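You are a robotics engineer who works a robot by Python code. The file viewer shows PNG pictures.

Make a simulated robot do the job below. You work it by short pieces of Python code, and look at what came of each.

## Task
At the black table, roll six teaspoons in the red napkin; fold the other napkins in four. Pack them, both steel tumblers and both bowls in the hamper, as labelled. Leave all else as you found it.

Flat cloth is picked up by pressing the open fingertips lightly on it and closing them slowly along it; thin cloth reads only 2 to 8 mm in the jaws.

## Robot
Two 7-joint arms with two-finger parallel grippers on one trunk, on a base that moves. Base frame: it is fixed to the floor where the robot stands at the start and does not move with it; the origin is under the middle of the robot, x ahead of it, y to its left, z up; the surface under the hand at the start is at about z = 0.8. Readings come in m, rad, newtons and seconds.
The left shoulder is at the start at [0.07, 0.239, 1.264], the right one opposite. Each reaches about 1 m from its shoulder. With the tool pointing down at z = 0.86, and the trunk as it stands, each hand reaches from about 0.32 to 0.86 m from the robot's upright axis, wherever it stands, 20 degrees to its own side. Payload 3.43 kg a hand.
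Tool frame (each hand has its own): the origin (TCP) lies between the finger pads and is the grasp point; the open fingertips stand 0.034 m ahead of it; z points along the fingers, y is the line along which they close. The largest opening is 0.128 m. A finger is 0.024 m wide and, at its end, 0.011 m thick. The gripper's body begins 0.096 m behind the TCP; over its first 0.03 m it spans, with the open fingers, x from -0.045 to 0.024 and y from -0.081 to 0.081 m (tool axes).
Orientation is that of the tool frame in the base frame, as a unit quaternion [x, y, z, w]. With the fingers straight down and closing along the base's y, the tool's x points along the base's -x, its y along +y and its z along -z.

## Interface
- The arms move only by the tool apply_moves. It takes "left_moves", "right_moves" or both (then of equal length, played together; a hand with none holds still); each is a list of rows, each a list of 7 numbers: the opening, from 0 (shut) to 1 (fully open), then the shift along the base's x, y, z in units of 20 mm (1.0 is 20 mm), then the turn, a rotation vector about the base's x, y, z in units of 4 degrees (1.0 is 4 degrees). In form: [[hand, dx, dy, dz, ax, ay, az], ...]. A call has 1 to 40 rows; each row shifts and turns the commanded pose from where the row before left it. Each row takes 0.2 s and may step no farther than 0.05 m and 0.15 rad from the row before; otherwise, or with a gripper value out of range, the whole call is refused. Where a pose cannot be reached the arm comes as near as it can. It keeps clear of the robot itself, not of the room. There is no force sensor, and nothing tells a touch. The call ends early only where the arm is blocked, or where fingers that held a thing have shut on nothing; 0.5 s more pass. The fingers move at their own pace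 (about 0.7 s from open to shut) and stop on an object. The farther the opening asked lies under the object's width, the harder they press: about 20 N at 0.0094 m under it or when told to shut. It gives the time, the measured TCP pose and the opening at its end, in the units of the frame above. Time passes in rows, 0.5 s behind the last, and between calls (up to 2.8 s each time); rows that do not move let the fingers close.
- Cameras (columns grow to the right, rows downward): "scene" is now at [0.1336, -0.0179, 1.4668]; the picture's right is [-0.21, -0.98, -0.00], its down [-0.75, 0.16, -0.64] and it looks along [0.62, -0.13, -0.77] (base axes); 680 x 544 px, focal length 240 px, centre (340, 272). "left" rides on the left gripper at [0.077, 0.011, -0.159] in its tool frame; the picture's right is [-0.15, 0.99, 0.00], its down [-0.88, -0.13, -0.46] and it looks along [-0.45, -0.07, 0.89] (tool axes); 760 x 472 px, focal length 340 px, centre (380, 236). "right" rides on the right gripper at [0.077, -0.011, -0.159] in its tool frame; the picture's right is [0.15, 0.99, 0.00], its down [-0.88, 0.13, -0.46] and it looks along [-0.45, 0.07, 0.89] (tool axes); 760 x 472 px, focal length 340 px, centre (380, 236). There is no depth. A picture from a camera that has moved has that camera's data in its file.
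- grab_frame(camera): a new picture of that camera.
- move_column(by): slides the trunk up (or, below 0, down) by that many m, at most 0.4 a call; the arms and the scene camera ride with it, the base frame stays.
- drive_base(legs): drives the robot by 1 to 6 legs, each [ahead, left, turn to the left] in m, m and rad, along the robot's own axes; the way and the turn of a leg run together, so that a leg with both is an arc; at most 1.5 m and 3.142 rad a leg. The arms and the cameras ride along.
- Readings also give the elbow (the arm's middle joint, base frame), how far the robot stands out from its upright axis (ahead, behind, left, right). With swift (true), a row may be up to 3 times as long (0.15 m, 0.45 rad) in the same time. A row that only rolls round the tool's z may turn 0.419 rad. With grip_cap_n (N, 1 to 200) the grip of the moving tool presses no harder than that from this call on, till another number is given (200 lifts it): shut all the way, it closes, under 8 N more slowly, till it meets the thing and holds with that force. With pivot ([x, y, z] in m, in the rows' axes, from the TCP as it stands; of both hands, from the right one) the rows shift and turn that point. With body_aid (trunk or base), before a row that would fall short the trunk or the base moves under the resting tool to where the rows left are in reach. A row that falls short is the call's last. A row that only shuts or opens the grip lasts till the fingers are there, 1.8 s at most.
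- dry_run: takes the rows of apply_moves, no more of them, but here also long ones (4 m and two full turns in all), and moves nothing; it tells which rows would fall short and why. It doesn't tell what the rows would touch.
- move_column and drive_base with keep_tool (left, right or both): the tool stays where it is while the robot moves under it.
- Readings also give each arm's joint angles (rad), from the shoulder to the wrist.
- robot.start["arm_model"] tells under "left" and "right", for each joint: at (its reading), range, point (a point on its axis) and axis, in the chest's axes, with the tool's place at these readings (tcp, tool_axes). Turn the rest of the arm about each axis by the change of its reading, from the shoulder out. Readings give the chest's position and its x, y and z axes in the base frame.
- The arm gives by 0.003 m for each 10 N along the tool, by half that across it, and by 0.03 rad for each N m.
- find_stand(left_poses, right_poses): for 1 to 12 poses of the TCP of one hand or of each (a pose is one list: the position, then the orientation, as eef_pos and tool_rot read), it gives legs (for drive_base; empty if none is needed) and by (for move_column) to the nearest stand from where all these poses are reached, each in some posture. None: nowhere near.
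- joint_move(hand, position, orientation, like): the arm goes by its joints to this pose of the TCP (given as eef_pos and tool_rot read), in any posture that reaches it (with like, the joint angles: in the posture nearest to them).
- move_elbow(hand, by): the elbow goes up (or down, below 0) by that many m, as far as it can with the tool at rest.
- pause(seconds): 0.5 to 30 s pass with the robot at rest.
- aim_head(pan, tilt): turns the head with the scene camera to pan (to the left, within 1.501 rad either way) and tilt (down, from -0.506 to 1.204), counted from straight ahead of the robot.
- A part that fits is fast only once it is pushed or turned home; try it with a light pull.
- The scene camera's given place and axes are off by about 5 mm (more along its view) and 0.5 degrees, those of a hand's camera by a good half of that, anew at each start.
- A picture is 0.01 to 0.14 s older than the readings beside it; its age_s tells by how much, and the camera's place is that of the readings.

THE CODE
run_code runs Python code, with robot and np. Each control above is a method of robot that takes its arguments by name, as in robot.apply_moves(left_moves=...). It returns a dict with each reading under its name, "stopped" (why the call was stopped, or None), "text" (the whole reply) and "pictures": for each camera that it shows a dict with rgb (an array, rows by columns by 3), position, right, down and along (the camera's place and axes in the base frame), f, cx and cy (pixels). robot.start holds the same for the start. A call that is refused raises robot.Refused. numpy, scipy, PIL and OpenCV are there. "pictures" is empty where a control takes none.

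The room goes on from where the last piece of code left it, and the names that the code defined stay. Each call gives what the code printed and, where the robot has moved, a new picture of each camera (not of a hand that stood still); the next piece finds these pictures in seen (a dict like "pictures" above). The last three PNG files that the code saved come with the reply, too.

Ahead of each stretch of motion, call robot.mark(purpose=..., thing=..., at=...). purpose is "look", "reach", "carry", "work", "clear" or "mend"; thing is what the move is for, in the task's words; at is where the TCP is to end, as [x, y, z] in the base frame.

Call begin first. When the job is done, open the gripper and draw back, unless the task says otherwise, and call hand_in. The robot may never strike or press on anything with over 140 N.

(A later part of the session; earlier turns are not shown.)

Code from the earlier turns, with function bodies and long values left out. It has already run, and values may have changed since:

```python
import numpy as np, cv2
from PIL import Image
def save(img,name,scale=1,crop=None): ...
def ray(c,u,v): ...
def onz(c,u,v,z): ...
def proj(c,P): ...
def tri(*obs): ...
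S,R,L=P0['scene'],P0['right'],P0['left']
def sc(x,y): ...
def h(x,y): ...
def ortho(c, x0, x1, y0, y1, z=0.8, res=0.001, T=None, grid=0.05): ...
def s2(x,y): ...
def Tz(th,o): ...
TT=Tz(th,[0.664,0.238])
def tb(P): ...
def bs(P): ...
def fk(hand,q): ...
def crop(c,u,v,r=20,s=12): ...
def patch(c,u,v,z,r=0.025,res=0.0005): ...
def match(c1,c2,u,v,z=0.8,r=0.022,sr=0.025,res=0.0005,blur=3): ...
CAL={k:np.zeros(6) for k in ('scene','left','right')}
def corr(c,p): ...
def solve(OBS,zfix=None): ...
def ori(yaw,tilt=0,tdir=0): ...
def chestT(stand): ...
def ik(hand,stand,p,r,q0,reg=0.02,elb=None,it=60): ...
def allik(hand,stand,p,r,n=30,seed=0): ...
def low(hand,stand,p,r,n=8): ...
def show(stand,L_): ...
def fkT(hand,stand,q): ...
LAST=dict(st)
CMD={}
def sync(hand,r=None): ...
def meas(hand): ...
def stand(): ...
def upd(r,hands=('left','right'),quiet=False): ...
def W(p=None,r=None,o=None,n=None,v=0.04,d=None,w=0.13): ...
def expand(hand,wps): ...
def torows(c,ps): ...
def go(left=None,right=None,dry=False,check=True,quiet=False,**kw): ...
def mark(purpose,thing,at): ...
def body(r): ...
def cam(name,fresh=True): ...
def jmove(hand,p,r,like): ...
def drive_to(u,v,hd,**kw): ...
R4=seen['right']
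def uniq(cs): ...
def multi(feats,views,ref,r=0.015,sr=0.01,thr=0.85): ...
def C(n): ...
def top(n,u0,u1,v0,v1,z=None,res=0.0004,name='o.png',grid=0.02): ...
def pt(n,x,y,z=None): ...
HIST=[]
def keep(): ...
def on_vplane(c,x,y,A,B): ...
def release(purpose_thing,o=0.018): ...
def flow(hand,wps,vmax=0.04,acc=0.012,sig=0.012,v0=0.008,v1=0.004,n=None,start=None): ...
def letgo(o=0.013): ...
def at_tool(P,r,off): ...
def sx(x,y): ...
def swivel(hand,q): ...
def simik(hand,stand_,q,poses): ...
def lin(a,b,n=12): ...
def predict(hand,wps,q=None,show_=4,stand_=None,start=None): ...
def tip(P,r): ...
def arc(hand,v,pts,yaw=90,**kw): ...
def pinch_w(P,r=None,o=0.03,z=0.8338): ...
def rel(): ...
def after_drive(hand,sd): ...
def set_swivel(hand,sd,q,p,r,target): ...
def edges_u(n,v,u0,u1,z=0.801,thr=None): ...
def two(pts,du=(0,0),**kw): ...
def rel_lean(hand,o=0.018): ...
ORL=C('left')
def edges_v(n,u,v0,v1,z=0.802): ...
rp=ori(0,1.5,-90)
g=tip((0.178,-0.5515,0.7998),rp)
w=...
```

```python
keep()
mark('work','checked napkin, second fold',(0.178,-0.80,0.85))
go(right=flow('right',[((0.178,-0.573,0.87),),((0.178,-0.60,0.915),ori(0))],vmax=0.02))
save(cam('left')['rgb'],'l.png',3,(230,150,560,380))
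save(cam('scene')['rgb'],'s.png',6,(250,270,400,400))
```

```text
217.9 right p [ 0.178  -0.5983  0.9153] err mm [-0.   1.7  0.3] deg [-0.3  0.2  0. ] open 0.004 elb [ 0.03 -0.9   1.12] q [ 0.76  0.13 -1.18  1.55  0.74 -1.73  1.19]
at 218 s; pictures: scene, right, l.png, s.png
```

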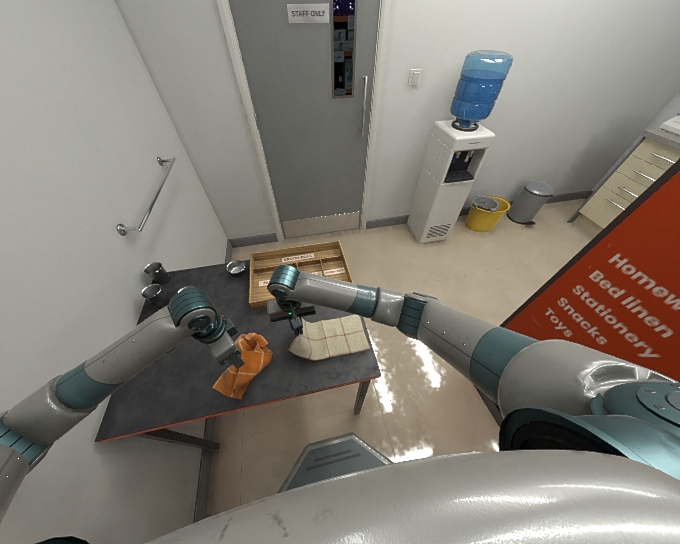

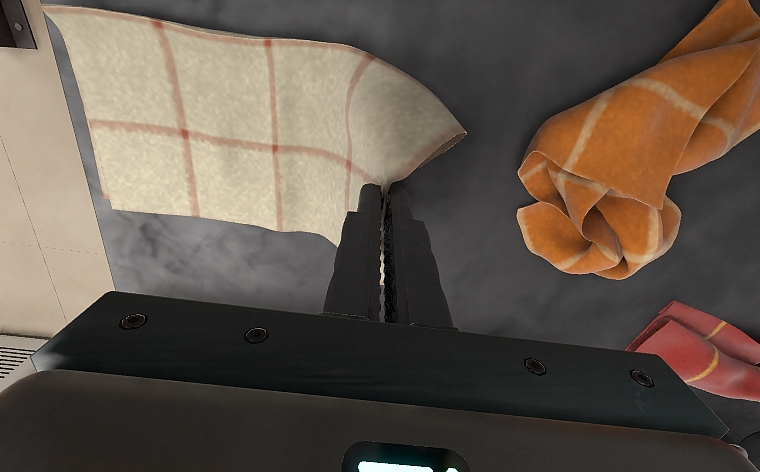

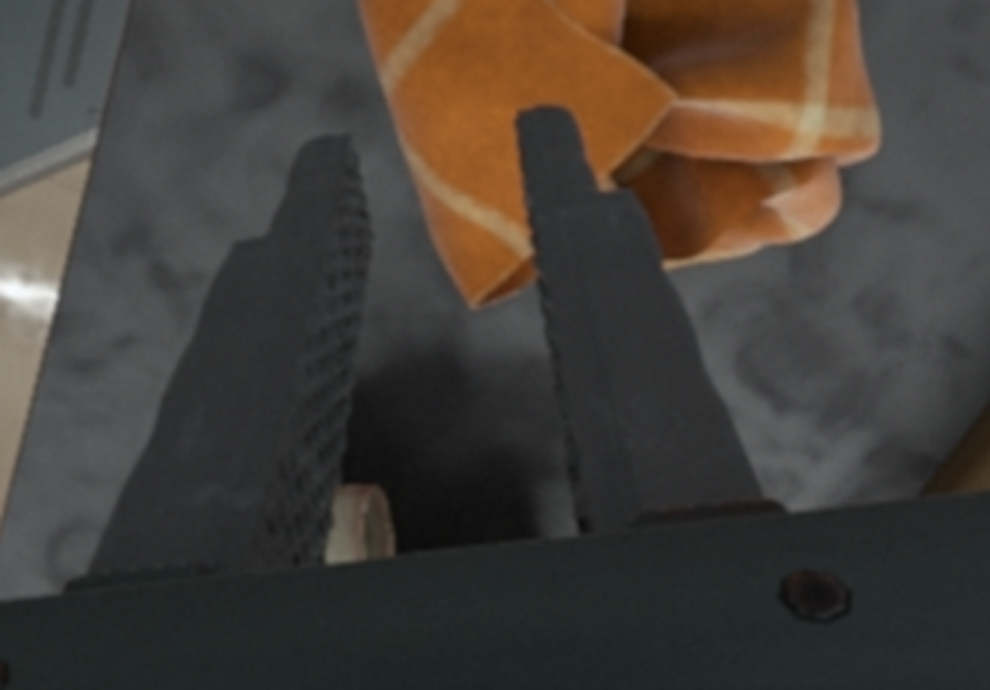

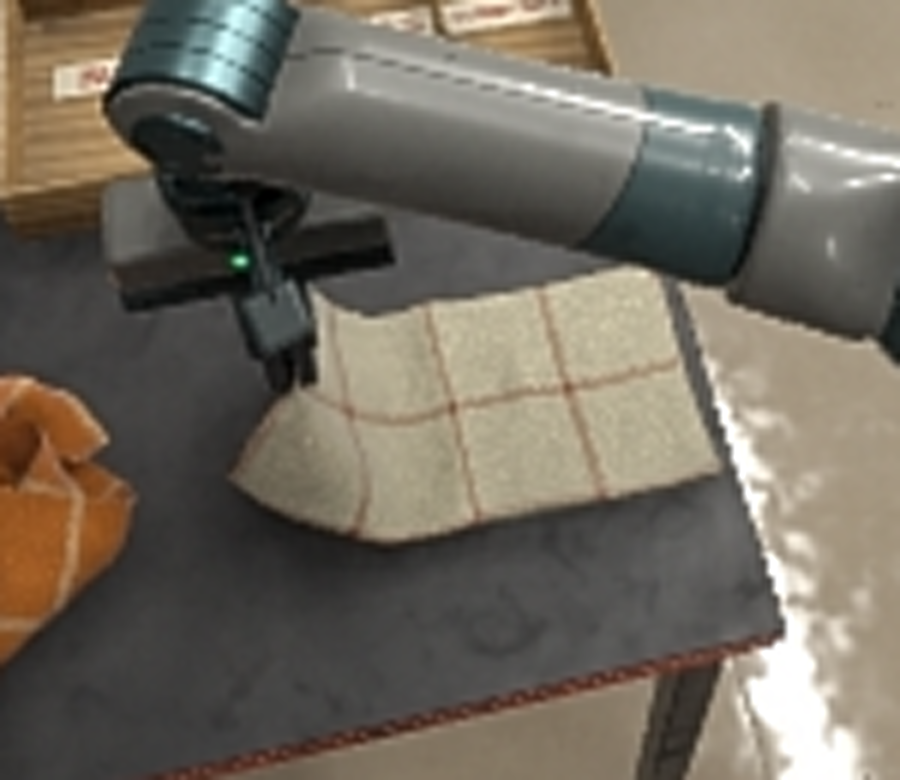

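```python
keep()
def arcv(hand,u,pts,tdir=90,yaw=0,**kw):
    return flow(hand,[(tip((u,v,z),ori(yaw,t,tdir)),ori(yaw,t,tdir)) for v,z,t in pts],**kw)
w=arcv('right',0.179,[(-0.64,0.902,8),(-0.69,0.908,16),(-0.745,0.885,26),(-0.785,0.845,34),(-0.80,0.82,38)],vmax=0.022)
predict('right',w,show_=0)
go(right=w)
save(cam('scene')['rgb'],'s.png',6,(250,270,400,400))
top(cam('right'),0.05,0.29,-0.87,-0.6,z=0.804,res=0.0003)
```

```text
right rows 14 max elbow v -0.922, min elbow z 1.114, max wrist v -0.621, min j6 -1.71, max err 0.000
221.5 right p [ 0.179  -0.8197  0.8475] err mm [0.  1.2 0.7] deg [-0.3  0.1 -0.1] open 0.0037 elb [-0.11 -1.12  1.11] q [ 0.4   0.66 -0.79  1.52  1.36 -1.1   0.38]
at 222 s; pictures: scene, right, s.png, o.png
```

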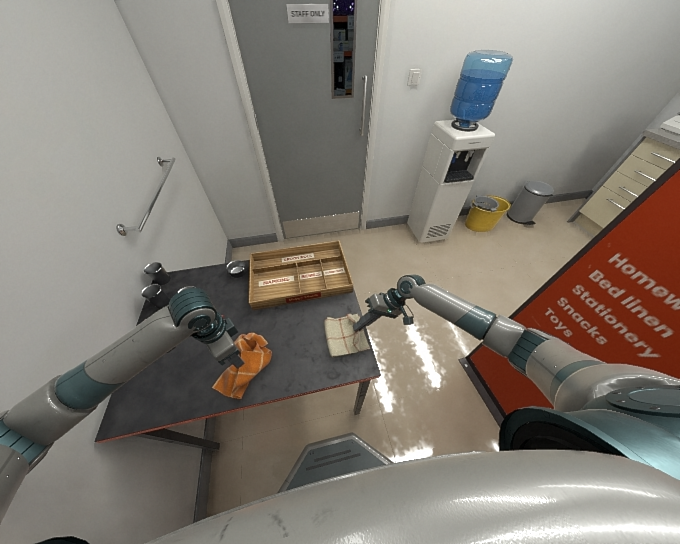

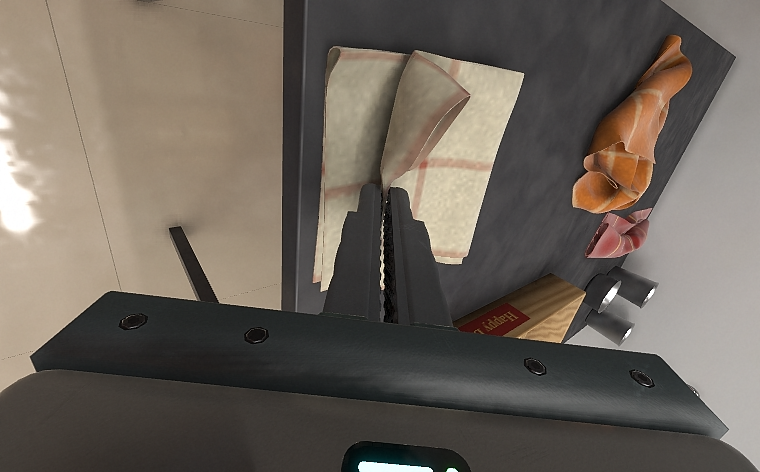

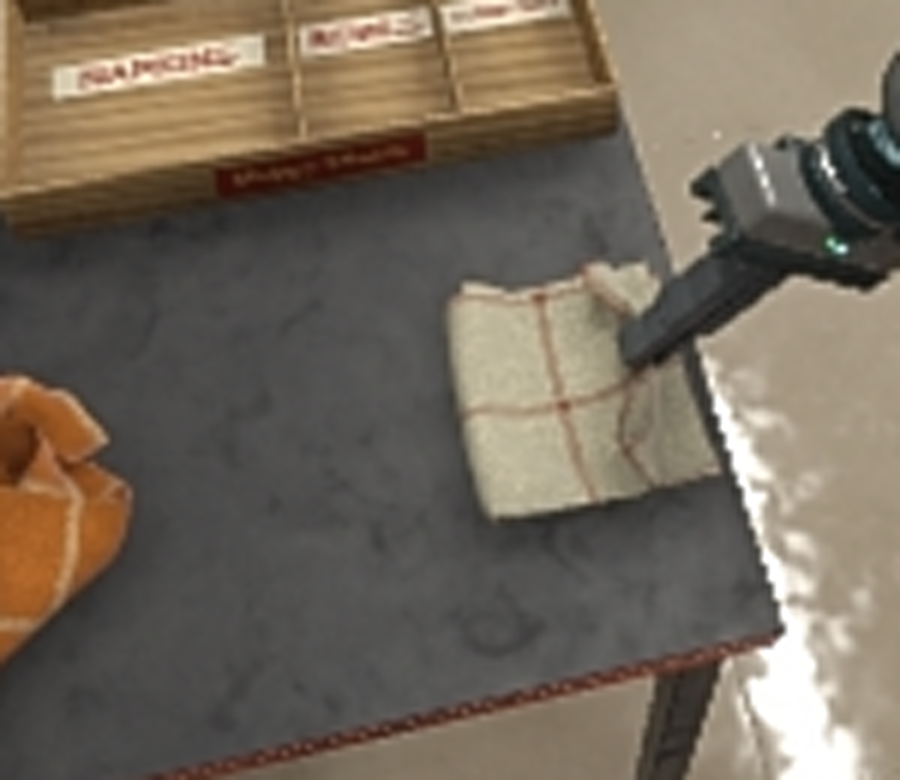

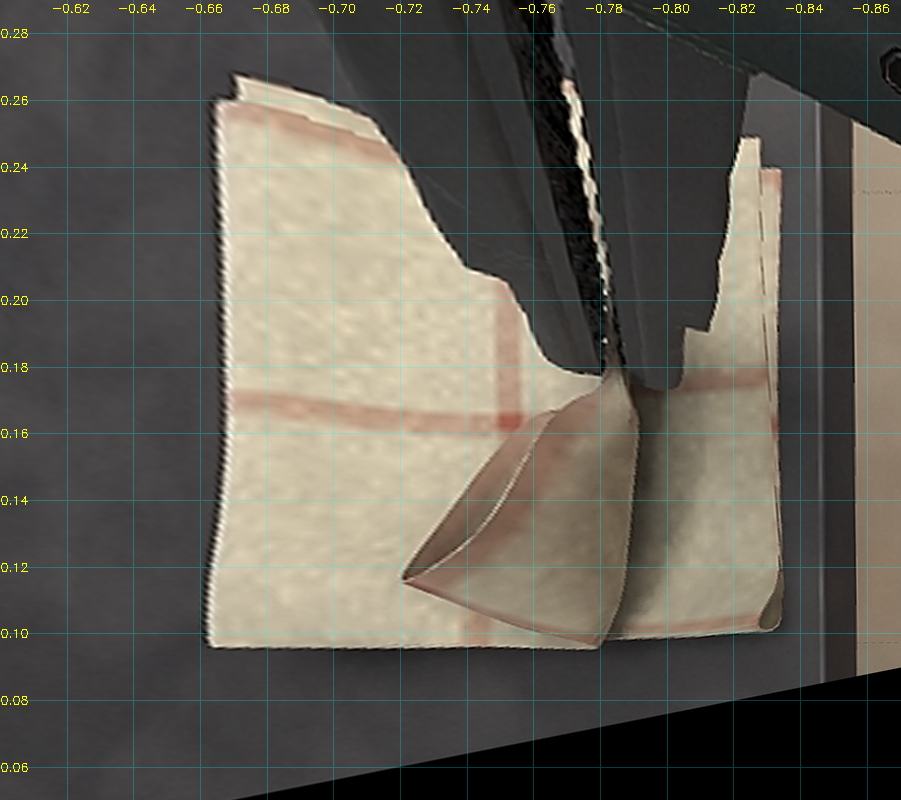

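```python
keep()
r38=ori(0,38,90)
go(right=[W(tip((0.180,-0.812,0.8155),r38),n=3),W(d=(0,-0.002,0.002),o=0.02,n=1),W(d=(0,-0.002,0.001),n=2),W(d=(0,-0.045,0.002),n=5)])
mark('clear','checked napkin',CMD['right']['p'])
save(cam('scene')['rgb'],'s.png',6,(250,270,400,400))
top(cam('right'),0.05,0.29,-0.87,-0.6,z=0.804,res=0.0003)
```

```text
224.6 right p [ 0.1796 -0.8816  0.8474] err mm [-0.4  0.3  0.1] deg [0.1 0.  0. ] open 0.0198 elb [-0.12 -1.15  1.13] q [ 0.38  0.73 -0.74  1.47  1.47 -1.12  0.24]
at 225 s; pictures: scene, right, s.png, o.png
```

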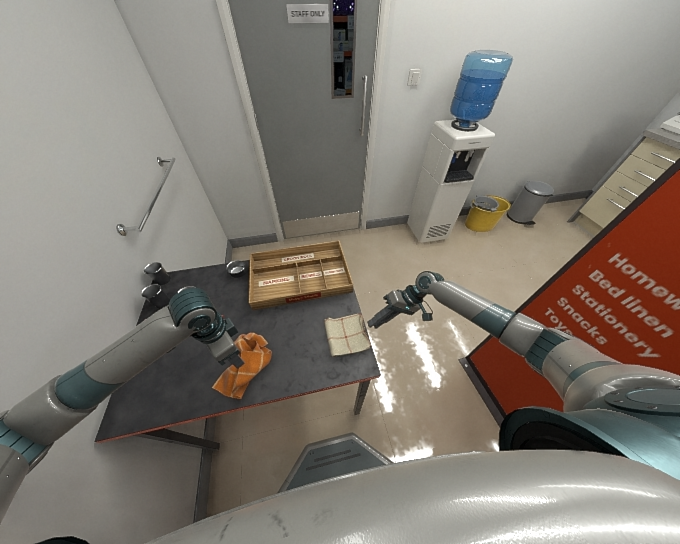

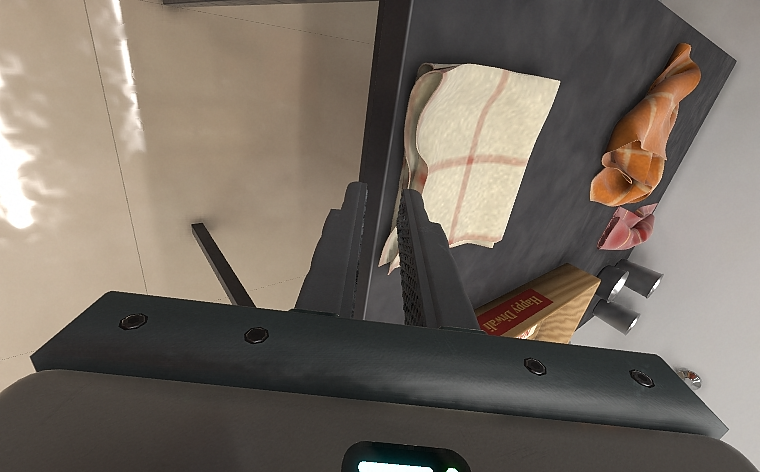

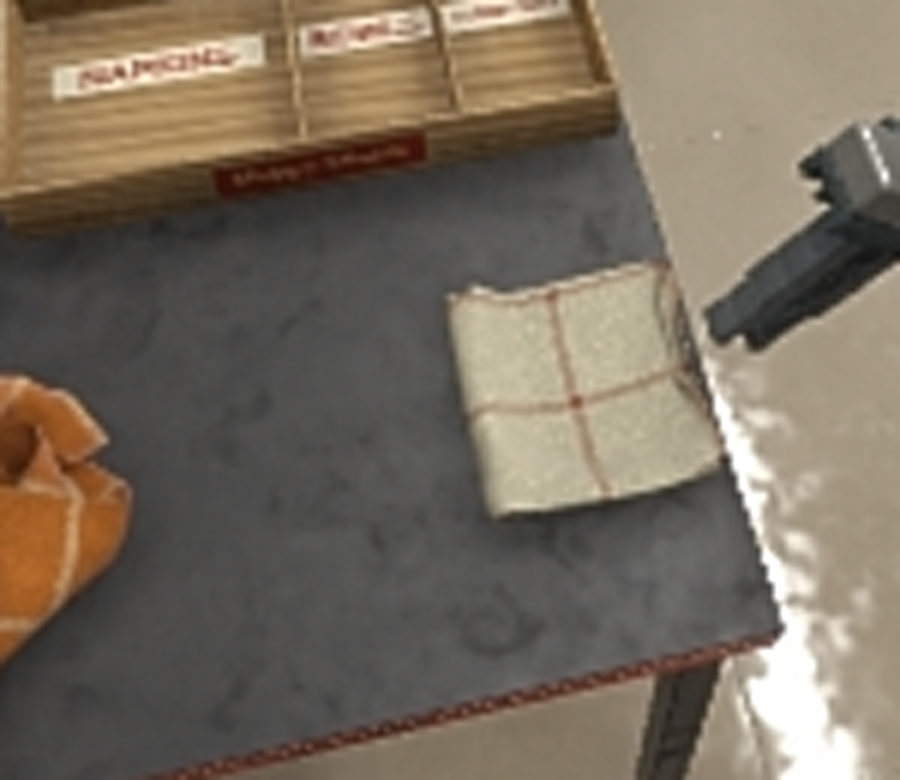

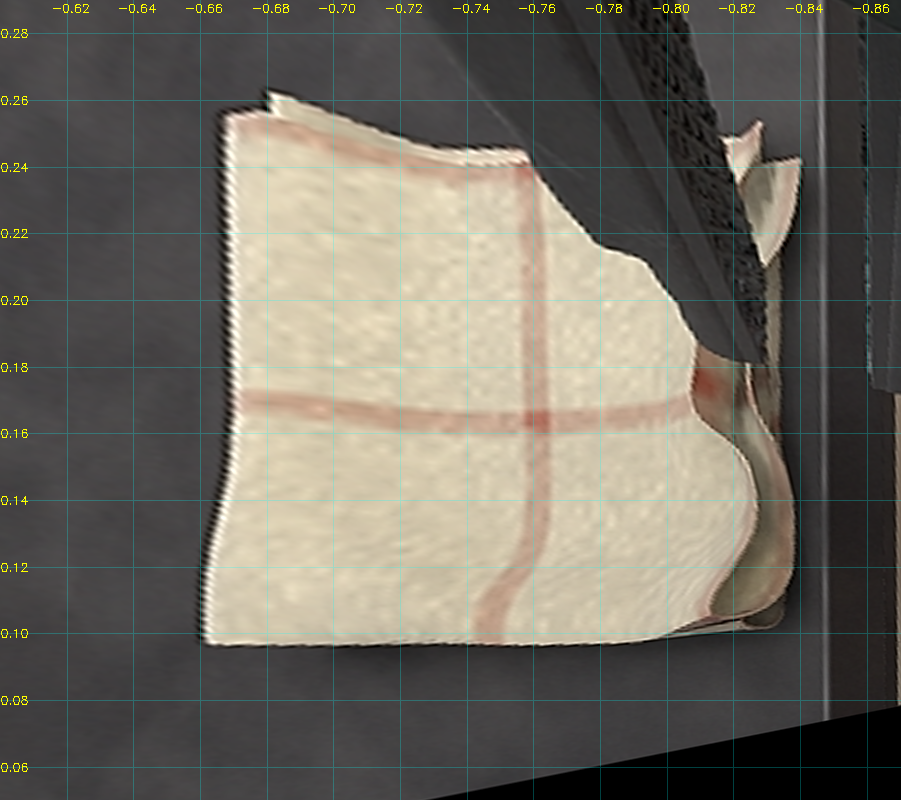

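```python
keep()
print([(k,t) for k,c,t in HIST if k!='scene'])
def H(k,t): return corr(min([(abs(tt-t),i,c) for i,(kk,c,tt) in enumerate(HIST) if kk==k])[2],CAL[k])
save(ORL['rgb'],'a.png',4,(290,0,550,270))
save(R4['rgb'],'b.png',4,(400,100,660,300))
save(H('right',217.9)['rgb'],'c.png',4,(500,0,760,300))
```

```text
[('right', 23.8), ('left', 23.8), ('right', 28.6), ('left', 28.6), ('right', 31.2), ('left', 31.2), ('right', 34.0), ('left', 34.0), ('right', 37.8), ('left', 37.8), ('right', 40.3), ('left', 40.3), ('right', 44.6), ('left', 44.6), ('right', 49.4), ('left', 49.4), ('right', 54.9), ('left', 54.9), ('right', 60.2), ('left', 60.2), ('right', 66.7), ('left', 66.7), ('right', 72.2), ('left', 72.2), ('right', 77.9), ('left', 77.9), ('right', 83.2), ('left', 83.2), ('right', 85.0), ('left', 85.0), ('right', 106.9), ('left', 106.9), ('right', 111.3), ('left', 111.3), ('right', 118.0), ('left', 118.0), ('right', 135.1), ('left', 135.1), ('right', 139.9), ('left', 139.9), ('right', 146.0), ('left', 146.0), ('right', 156.2), ('left', 156.2), ('right', 157.9), ('left', 157.9), ('right', 161.4), ('left', 161.4), ('right', 169.7), ('left', 169.7), ('right', 173.1), ('left', 173.1), ('right', 178.7), ('left', 178.7), ('right', 182.3), ('left', 182.3), ('right', 186.2), ('left', 186.2), ('right', 190.9), ('left', 190.9), ('right', 196.0), ('left', 196.0), ('right', 199.6), ('left', 199.6), ('right', 201.1), ('left', 201.1), ('right', 203.1), ('left', 203.1), ('right', 206.2), ('left', 206.2), ('right', 208.9), ('left', 208.9), ('right', 216.2), ('left', 216.2), ('right', 217.9), ('left', 217.9), ('right', 221.5), ('left', 221.5), ('right', 224.6), ('left', 224.6)]
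at 225 s; pictures: a.png, b.png, c.png
```

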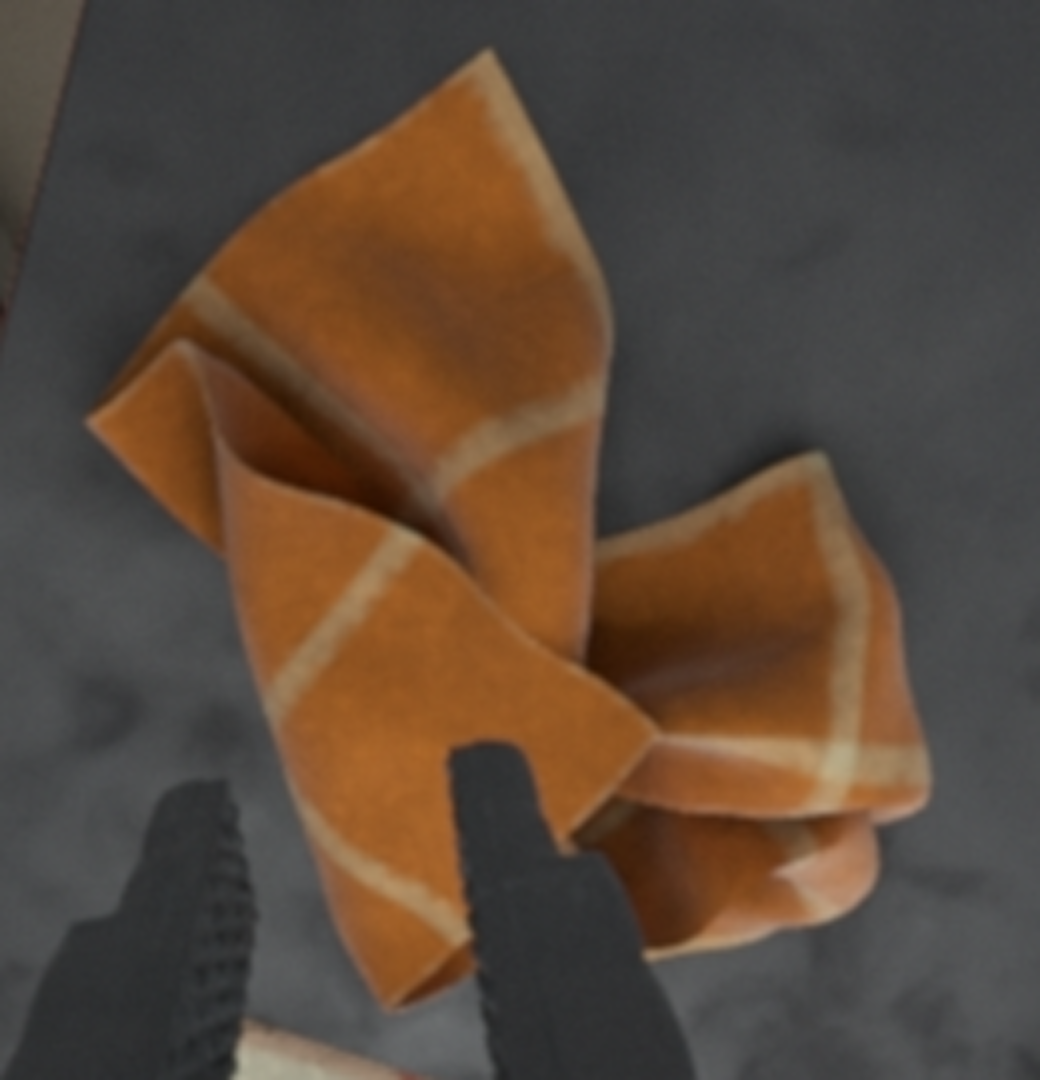

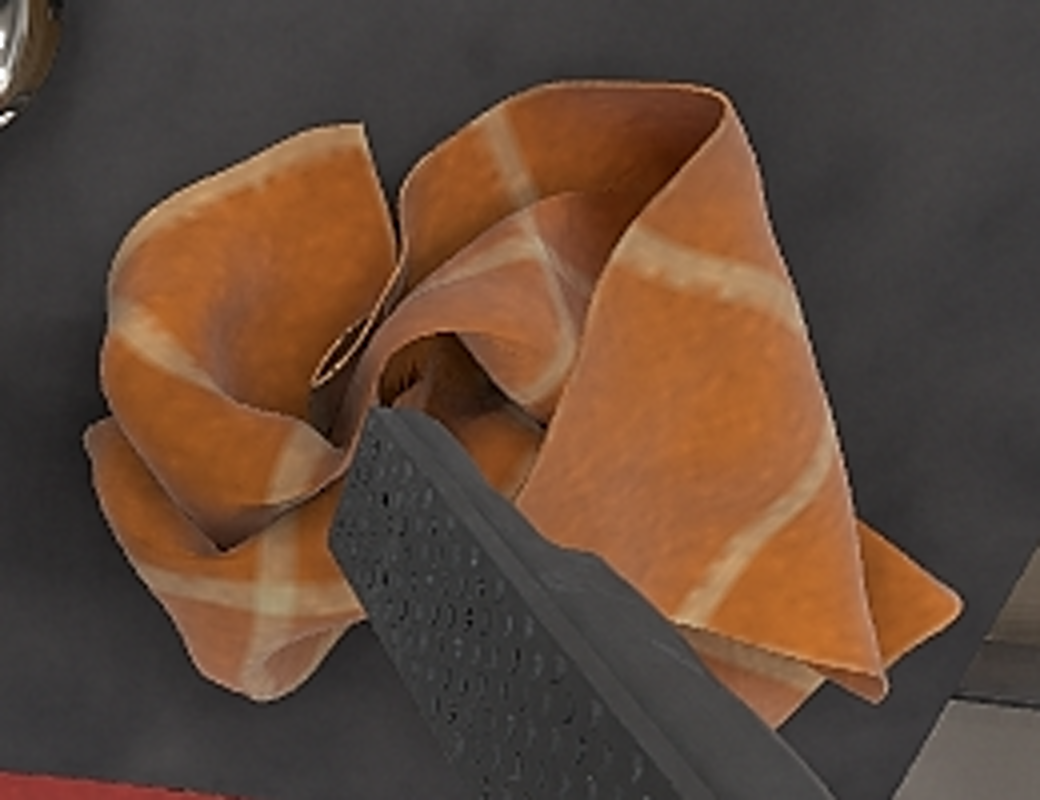

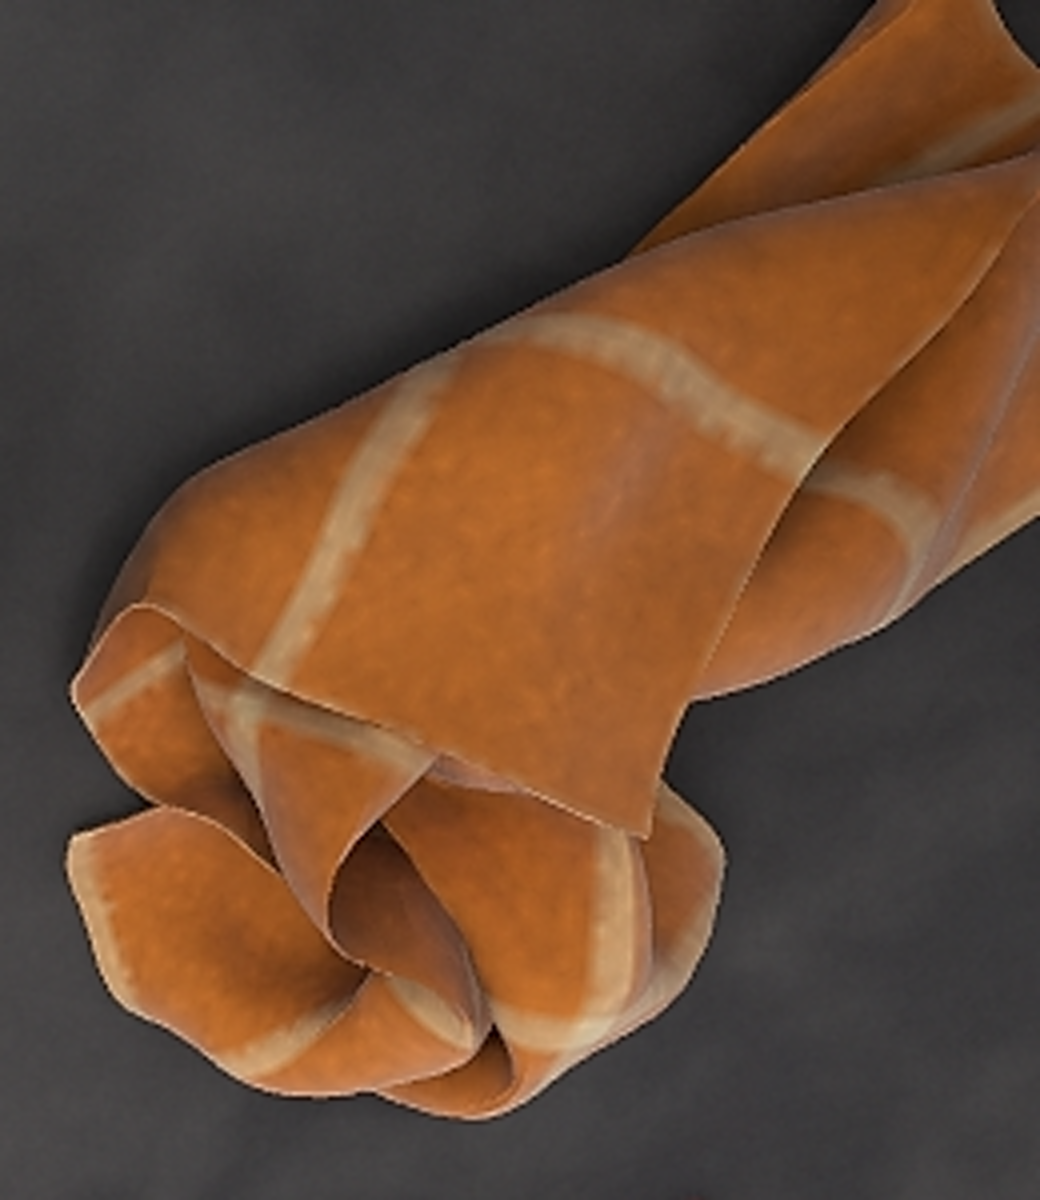

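```python
def px(x0,y0,s_): return lambda x,y:(x0+(x+.5)/s_-.5,y0+(y+.5)/s_-.5)
a_,b_,c_=px(290,0,4),px(400,100,4),px(500,0,4)
Ra=H('right',217.9);Rb=H('right',208.9);R4c=corr(R4,CAL['right']);R0=corr(R,CAL['right']);R2=H('right',216.2)
def T3(*o): X,e=tri(*o);return tb(X),e
print('B',T3((ORL,*a_(657,735)),(Ra,*c_(650,837)),(Rb,693,263),(R2,726,268)))
print('C',T3((R4c,*b_(362,124)),(Ra,*c_(70,836)),(R0,*h(803,388))))
print('A',T3((ORL,*a_(489,47)),(R0,*h(1203,0)) ) if 0 else T3((ORL,*a_(489,47)),(H('right',118),378,97),(H('right',135.1),367,107)))
print('stripe on AB edge',T3((ORL,*a_(410,533)),(Ra,*c_(815,462)),(R4c,*b_(690,622))))
print('stripe on BC edge',T3((Ra,*c_(265,680)),(R4c,*b_(618,245))))
print('zig1',T3((ORL,*a_(183,342)),(R4c,*b_(882,700))),'zig2',T3((ORL,*a_(88,422)),(R4c,*b_(963,603))))
print('stripe near A',pt(ORL,*a_(195,283),0.803),pt(ORL,*a_(603,398),0.803),pt(ORL,*a_(610,320),0.803))
Image.fromarray(ortho(ORL,0.0,0.28,-0.53,-0.27,z=0.803,res=0.0003,T=TT,grid=0.02)).save('o.png')
save(H('right',221.5)['rgb'],'a.png',5,(560,20,700,230))
save(H('left',173.1)['rgb'],'b.png',4,(410,170,700,340))
```

```text
B (array([ 0.1642, -0.4055,  0.8556]), [0.0002, 0.0, 0.0005, 0.0004])
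C (array([ 0.1956, -0.4797,  0.8066]), [0.0004, 0.0011, 0.0008])
A (array([ 0.0848, -0.303 ,  0.7998]), [0.0011, 0.0016, 0.0009])
stripe on AB edge (array([ 0.1028, -0.391 ,  0.832 ]), [0.0005, 0.0004, 0.0005])
stripe on BC edge (array([ 0.1514, -0.4694,  0.8358]), [0.0008, 0.0008])
zig1 (array([ 0.0464, -0.3743,  0.8263]), [0.0005, 0.0005]) zig2 (array([ 0.0318, -0.3974,  0.8172]), [0.0003, 0.0003])
stripe near A [ 0.0433 -0.3643  0.803 ] [ 0.1344 -0.3525  0.803 ] [ 0.1288 -0.3379  0.803 ]
at 225 s; pictures: o.png, a.png, b.png
```

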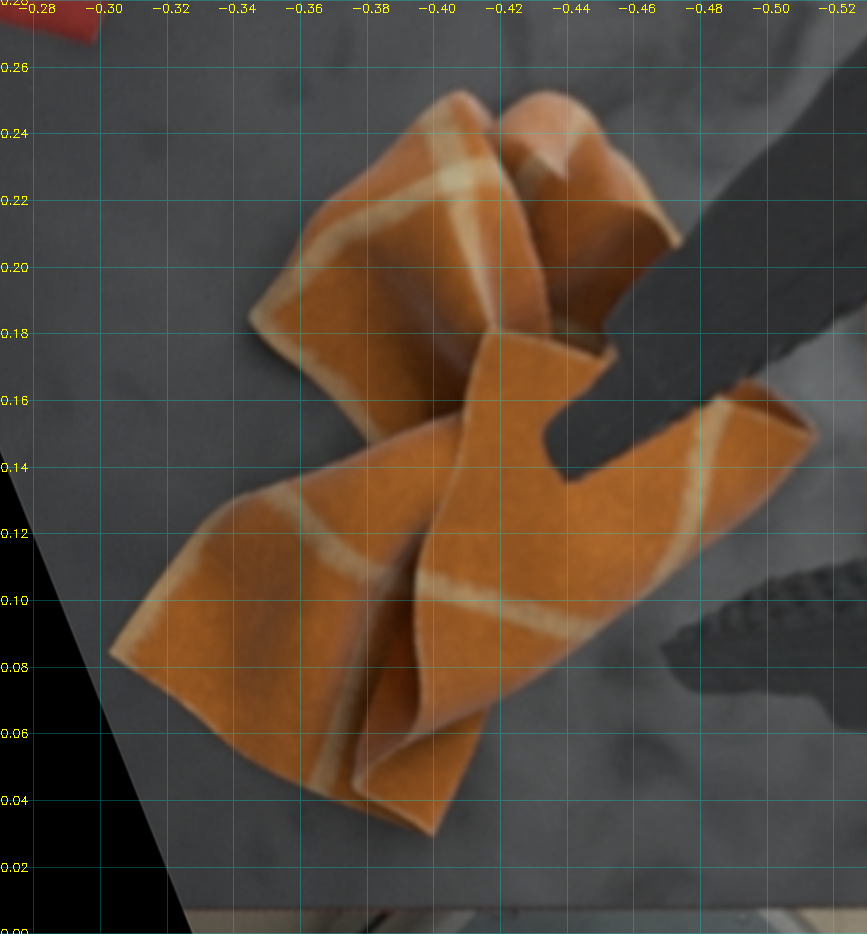

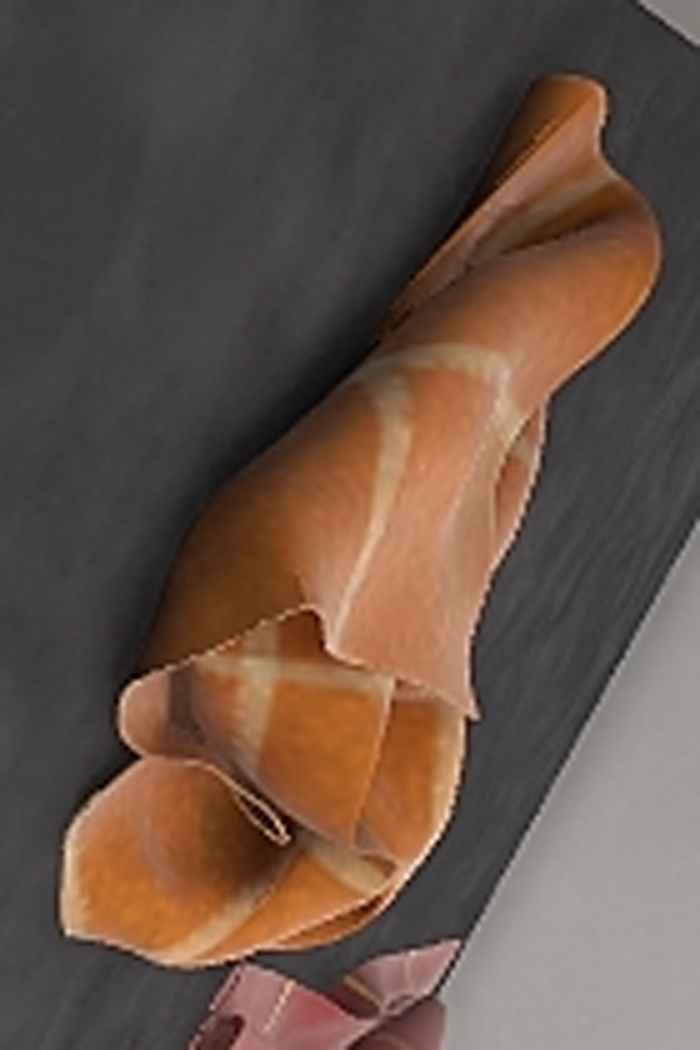

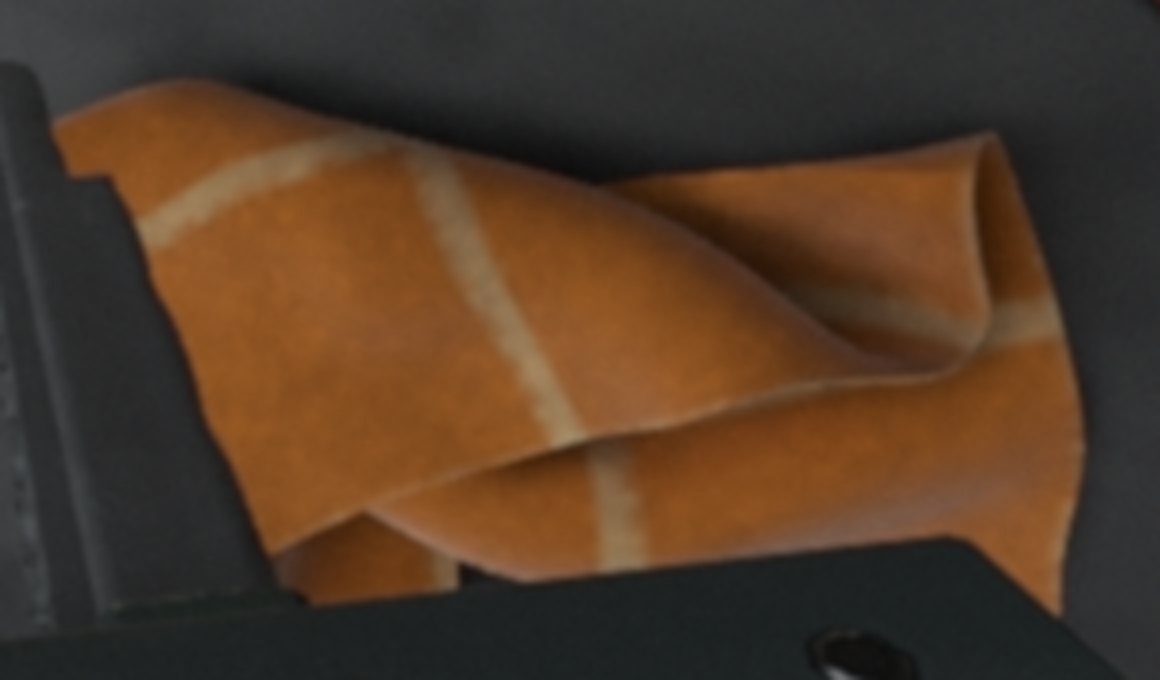

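```python
print(LAST['time_s'], meas('left')[0], meas('right')[0])
VS=[H('right',t) for t in (208.9,216.2,217.9,37.8,40.3,23.8,196.0,221.5)]+[R4c]
zs=np.arange(0.80,0.866,0.002);res=0.0006;U0,U1,V0,V1=0.02,0.26,-0.51,-0.29
def orange_mask(im): 
    im=im.astype(int);return (im[...,0]-im[...,2]>35)&(im[...,1]>0.38*im[...,0])
sc_=[]
for z in zs:
    F=[];M=[]
    for c in VS:
        im=ortho(c,U0,U1,V0,V1,z=z,res=res,T=TT,grid=0);g=np.log(im.astype(np.float32).mean(2)+10)
        f=cv2.GaussianBlur(g,(0,0),1)-cv2.GaussianBlur(g,(0,0),5);f/=np.sqrt(cv2.GaussianBlur(f*f,(0,0),6))+0.004
        F.append(f);M.append(orange_mask(im))
    tot=0
    for i in range(len(F)):
        for j in range(i):
            if np.linalg.norm(VS[i]['position']-VS[j]['position'])<0.03: continue
            tot=tot+np.maximum(cv2.GaussianBlur(F[i]*F[j]*M[i]*M[j],(0,0),7),0)**2
    sc_.append(tot)
sc_=np.array(sc_);Z=zs[sc_.argmax(0)];conf=sc_.max(0)
hm=cv2.applyColorMap(np.uint8((Z-0.8)/0.065*255),cv2.COLORMAP_TURBO)[...,::-1].copy();hm[conf<0.25]=0
hm=cv2.resize(hm,None,fx=2.5,fy=2.5,interpolation=cv2.INTER_NEAREST)
for u in np.arange(0.04,0.26,0.02):
    for v in np.arange(-0.49,-0.29,0.02):
        i,j=int((U1-u)/res),int((V1-v)/res)
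        if conf[i,j]>0.25: cv2.putText(hm,'%d'%round((Z[i,j]-0.8)*1000),(int(j*2.5)-8,int(i*2.5)+5),0,0.5,(255,255,255),1)
    cv2.putText(hm,'%.2f'%u,(0,int((U1-u)/res*2.5)),0,0.5,(255,255,0),1)
for v in np.arange(-0.49,-0.29,0.02): cv2.putText(hm,'%.2f'%v,(int((V1-v)/res*2.5)-20,14),0,0.5,(255,255,0),1)
Image.fromarray(hm).save('o.png')
```

```text
224.6 [ 0.1002 -0.4188  0.9695] [ 0.1796 -0.8816  0.8474]
at 225 s; pictures: o.png
```

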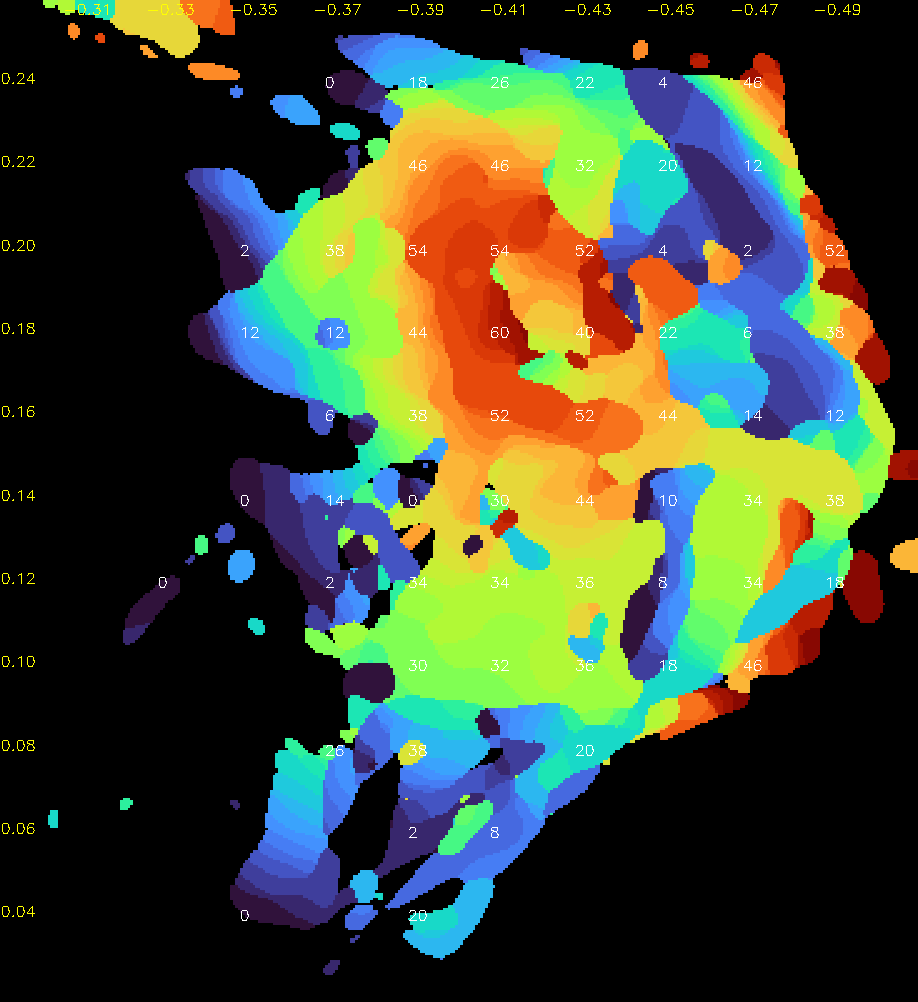

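```python
q0=np.array(LAST['left_joint angles']);print(q0,swivel('left',q0),meas('left'),stand())
gA=np.array([0.0877,-0.329,0.834]);rA=ori(-124)
for sw in (None,30,15):
    q=q0 if sw is None else set_swivel('left',stand(),q0,CMD['left']['p'],CMD['left']['r'],sw)
    print('sw',sw,round(swivel('left',q)),np.round(fkT('left',stand(),q)[2][3],2),np.round(q,2))
    w=flow('left',[(gA+(0,0,0.05),rA),(gA,)])
    q1,c1=predict('left',w,q,show_=0);print(np.round(q1,2),swivel('left',q1))
    w=flow('left',[((0.10,-0.335,0.92),ori(-118,12,0)),((0.17,-0.40,1.08),ori(-100,50,0)),((0.25,-0.44,1.26),ori(-90,75,-10))],start=c1)
    q2,c2=predict('left',w,q1,show_=6,start=c1)
```

```text
[ 0.581  0.733 -0.963  2.131  0.906 -1.777  0.049] 63.33354384942334 (array([ 0.1002, -0.4188,  0.9695]), Rotation.from_matrix(array([[-0.5019,  0.8649, -0.0023],
                            [ 0.8649,  0.5019, -0.0016],
                            [-0.0003, -0.0028, -1.    ]]))) (np.float64(-0.34476601612721564), np.float64(-0.640493867358438), np.float64(0.3772923252246357), 0.16389999999999993)
sw None 63 [-0.07 -0.13  1.16] [ 0.58  0.73 -0.96  2.13  0.91 -1.78  0.05]
left rows 14 max elbow v -0.072, min elbow z 1.158, max wrist v -0.329, min j6 -1.76, max err 0.000
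[ 0.54  0.9  -1.23  1.87  0.84 -1.29 -1.21] 85.55082789097928
0 [ 0.09  -0.33   0.847] q [ 0.54  0.92 -1.22  1.91  0.82 -1.29 -1.17] e0.000 elb [-0.12 -0.08  1.19] wr [ 0.08 -0.33  1.08]
6 [ 0.143 -0.375  1.017] q [ 0.5   0.98 -1.07  2.38  0.32 -1.41 -0.63] e0.000 elb [-0.13 -0.06  1.21] wr [ 0.01 -0.37  1.21]
12 [ 0.224 -0.427  1.201] q [ 0.58  0.86 -0.9   2.51  0.03 -1.4  -0.41] e0.000 elb [-0.09 -0.09  1.19] wr [ 0.01 -0.4   1.29]
16 [ 0.25 -0.44  1.26] q [ 0.63  0.82 -0.83  2.5   0.01 -1.34 -0.36] e0.000 elb [-0.07 -0.1   1.19] wr [ 0.03 -0.4   1.32]
left rows 17 max elbow v -0.054, min elbow z 1.183, max wrist v -0.330, min j6 -1.50, max err 0.000
sw 30 44 [-0.12 -0.19  1.09] [ 0.35  0.55 -0.62  2.13  0.73 -2.01 -0.17]
left rows 14 max elbow v -0.095, min elbow z 1.088, max wrist v -0.329, min j6 -1.99, max err 0.000
[ 0.31  0.82 -0.89  1.87  0.76 -1.44 -1.36] 71.68938932939713
0 [ 0.09  -0.33   0.847] q [ 0.31  0.83 -0.87  1.91  0.74 -1.44 -1.32] e0.000 elb [-0.16 -0.1   1.14] wr [ 0.08 -0.33  1.08]
6 [ 0.143 -0.375  1.017] q [ 0.25  0.85 -0.72  2.38  0.32 -1.49 -0.87] e0.000 elb [-0.18 -0.09  1.15] wr [ 0.01 -0.37  1.21]
12 [ 0.224 -0.427  1.201] q [ 0.37  0.69 -0.59  2.51  0.07 -1.41 -0.69] e0.000 elb [-0.13 -0.14  1.12] wr [ 0.01 -0.4   1.29]
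16 [ 0.25 -0.44  1.26] q [ 0.43  0.64 -0.54  2.5   0.06 -1.35 -0.65] e0.000 elb [-0.1  -0.16  1.12] wr [ 0.03 -0.4   1.32]
left rows 17 max elbow v -0.080, min elbow z 1.119, max wrist v -0.329, min j6 -1.52, max err 0.000
sw 15 44 [-0.12 -0.19  1.09] [ 0.35  0.55 -0.62  2.13  0.73 -2.01 -0.17]
left rows 14 max elbow v -0.095, min elbow z 1.088, max wrist v -0.329, min j6 -1.99, max err 0.000
[ 0.31  0.82 -0.89  1.87  0.76 -1.44 -1.36] 71.68938932939713
0 [ 0.09  -0.33   0.847] q [ 0.31  0.83 -0.87  1.91  0.74 -1.44 -1.32] e0.000 elb [-0.16 -0.1   1.14] wr [ 0.08 -0.33  1.08]
6 [ 0.143 -0.375  1.017] q [ 0.25  0.85 -0.72  2.38  0.32 -1.49 -0.87] e0.000 elb [-0.18 -0.09  1.15] wr [ 0.01 -0.37  1.21]
12 [ 0.224 -0.427  1.201] q [ 0.37  0.69 -0.59  2.51  0.07 -1.41 -0.69] e0.000 elb [-0.13 -0.14  1.12] wr [ 0.01 -0.4   1.29]
16 [ 0.25 -0.44  1.26] q [ 0.43  0.64 -0.54  2.5   0.06 -1.35 -0.65] e0.000 elb [-0.1  -0.16  1.12] wr [ 0.03 -0.4   1.32]
left rows 17 max elbow v -0.080, min elbow z 1.119, max wrist v -0.329, min j6 -1.52, max err 0.000
at 225 s; pictures: none, as the robot has not moved
```

```python
rA=ori(56)
for sw in (None,30):
    q=q0 if sw is None else set_swivel('left',stand(),q0,CMD['left']['p'],CMD['left']['r'],sw)
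    print('sw',sw,round(swivel('left',q)),np.round(fkT('left',stand(),q)[2][3],2),np.round(q,2))
    w=flow('left',[((0.10,-0.40,0.935),ori(10)),(gA+(0,0,0.045),rA),(gA,)])
    q1,c1=predict('left',w,q,show_=5);print(np.round(q1,2),swivel('left',q1))
    w=flow('left',[((0.10,-0.335,0.92),ori(60,12,0)),((0.19,-0.40,1.08),ori(75,50,0)),((0.28,-0.45,1.26),ori(90,72,-10))],start=c1)
    q2,c2=predict('left',w,q1,show_=6,start=c1)
```

```text
sw None 63 [-0.07 -0.13  1.16] [ 0.58  0.73 -0.96  2.13  0.91 -1.78  0.05]
0 [ 0.1   -0.419  0.969] q [ 0.57  0.73 -0.96  2.13  0.9  -1.78  0.09] e0.000 elb [-0.08 -0.14  1.15] wr [ 0.1  -0.42  1.2 ]
5 [ 0.1   -0.409  0.952] q [ 0.45  0.69 -0.83  2.1   0.82 -1.81  0.59] e0.000 elb [-0.1  -0.15  1.13] wr [ 0.1  -0.41  1.19]
10 [ 0.099 -0.393  0.93 ] q [ 0.32  0.64 -0.68  2.07  0.73 -1.84  1.1 ] e0.000 elb [-0.14 -0.16  1.1 ] wr [ 0.1  -0.39  1.17]
15 [ 0.089 -0.337  0.885] q [ 0.14  0.64 -0.47  1.98  0.64 -1.76  1.51] e0.000 elb [-0.2  -0.16  1.08] wr [ 0.09 -0.34  1.12]
19 [ 0.088 -0.329  0.834] q [ 0.09  0.61 -0.47  1.87  0.58 -1.64  1.52] e0.000 elb [-0.21 -0.17  1.07] wr [ 0.09 -0.33  1.07]
left rows 20 max elbow v -0.135, min elbow z 1.072, max wrist v -0.329, min j6 -1.84, max err 0.000
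[ 0.09  0.61 -0.47  1.87  0.58 -1.64  1.52] 50.11345060669772
0 [ 0.09  -0.33   0.847] q [ 0.08  0.62 -0.46  1.91  0.58 -1.65  1.55] e0.000 elb [-0.21 -0.17  1.07] wr [ 0.08 -0.33  1.08]
6 [ 0.156 -0.375  1.019] q [ 0.06  0.56 -0.35  2.35  0.27 -1.6   1.83] e0.000 elb [-0.22 -0.18  1.06] wr [ 0.02 -0.37  1.21]
12 [ 0.251 -0.434  1.202] q [ 0.28  0.35 -0.28  2.44  0.14 -1.49  1.99] e0.000 elb [-0.13 -0.26  1.05] wr [ 0.04 -0.4   1.3 ]
16 [ 0.28 -0.45  1.26] q [ 0.37  0.28 -0.25  2.41  0.14 -1.44  2.04] e0.000 elb [-0.09 -0.29  1.05] wr [ 0.06 -0.41  1.33]
left rows 17 max elbow v -0.154, min elbow z 1.045, max wrist v -0.330, min j6 -1.68, max err 0.000
sw 30 44 [-0.12 -0.19  1.09] [ 0.35  0.55 -0.62  2.13  0.73 -2.01 -0.17]
0 [ 0.1   -0.419  0.969] q [ 0.34  0.55 -0.62  2.13  0.72 -2.01 -0.14] e0.000 elb [-0.12 -0.19  1.08] wr [ 0.1  -0.42  1.2 ]
5 [ 0.1   -0.409  0.952] q [ 0.27  0.51 -0.53  2.1   0.64 -2.01  0.36] e0.000 elb [-0.14 -0.21  1.07] wr [ 0.1  -0.41  1.19]
10 [ 0.099 -0.393  0.93 ] q [ 0.19  0.45 -0.41  2.07  0.54 -2.    0.86] e0.000 elb [-0.17 -0.22  1.05] wr [ 0.1  -0.39  1.17]
15 [ 0.089 -0.337  0.885] q [ 0.04  0.39 -0.19  1.98  0.42 -1.93  1.22] e0.000 elb [-0.22 -0.24  1.03] wr [ 0.09 -0.34  1.12]
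19 [ 0.088 -0.329  0.834] q [ 0.    0.37 -0.18  1.87  0.37 -1.79  1.24] e0.000 elb [-0.24 -0.25  1.03] wr [ 0.09 -0.33  1.07]
left rows 20 max elbow v -0.193, min elbow z 1.026, max wrist v -0.329, min j6 -2.01, max err 0.000
[ 0.    0.37 -0.18  1.87  0.37 -1.79  1.24] 29.563036247343767
0 [ 0.09  -0.33   0.847] q [-0.01  0.37 -0.16  1.91  0.37 -1.8   1.26] e0.000 elb [-0.24 -0.25  1.03] wr [ 0.08 -0.33  1.08]
6 [ 0.156 -0.375  1.019] q [-0.01  0.26 -0.1   2.35  0.18 -1.68  1.46] e0.000 elb [-0.24 -0.29  1.01] wr [ 0.02 -0.37  1.21]
12 [ 0.251 -0.434  1.202] q [ 0.23  0.06 -0.06  2.44  0.13 -1.54  1.64] e0.000 elb [-0.14 -0.38  1.02] wr [ 0.04 -0.4   1.3 ]
16 [ 0.28 -0.45  1.26] q [ 0.33 -0.01 -0.04  2.41  0.14 -1.49  1.69] e0.000 elb [-0.1  -0.41  1.03] wr [ 0.06 -0.41  1.33]
left rows 17 max elbow v -0.251, min elbow z 1.007, max wrist v -0.330, min j6 -1.83, max err 0.000
at 225 s; pictures: none, as the robot has not moved
```

```python
wl=flow('left',[((0.10,-0.40,0.94),ori(10)),(gA+(0,0,0.055),rA,0.027),(gA+(0,0,0.04),)])
wr=flow('right',[((0.18,-0.875,0.89),),((0.17,-0.76,0.98),ori(90,60,90),0.05)],n=len(wl))
predict('right',wr,show_=0)
mark('reach','orange napkin, corner',gA)
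go(left=wl,right=wr)
top(cam('left'),0.02,0.16,-0.40,-0.26,z=0.802,res=0.00015)
```

```text
right rows 19 max elbow v -1.133, min elbow z 1.114, max wrist v -0.964, min j6 -1.14, max err 0.000
229.0 left p [ 0.0879 -0.3279  0.8733] err mm [ 0.2  1.1 -0.7] deg [-0.   0.2  0.3] open 0.0279 elb [-0.19 -0.14  1.1 ] q [ 0.17  0.7  -0.56  1.96  0.69 -1.68  1.64]
229.0 right p [ 0.1691 -0.7582  0.9803] err mm [-0.9  1.8  0.3] deg [0.1 0.2 0.1] open 0.0499 elb [-0.12 -1.13  1.12] q [ 0.36  0.68 -0.65  1.71  1.7  -1.08 -1.22]
at 229 s; pictures: scene, right, left, o.png
```

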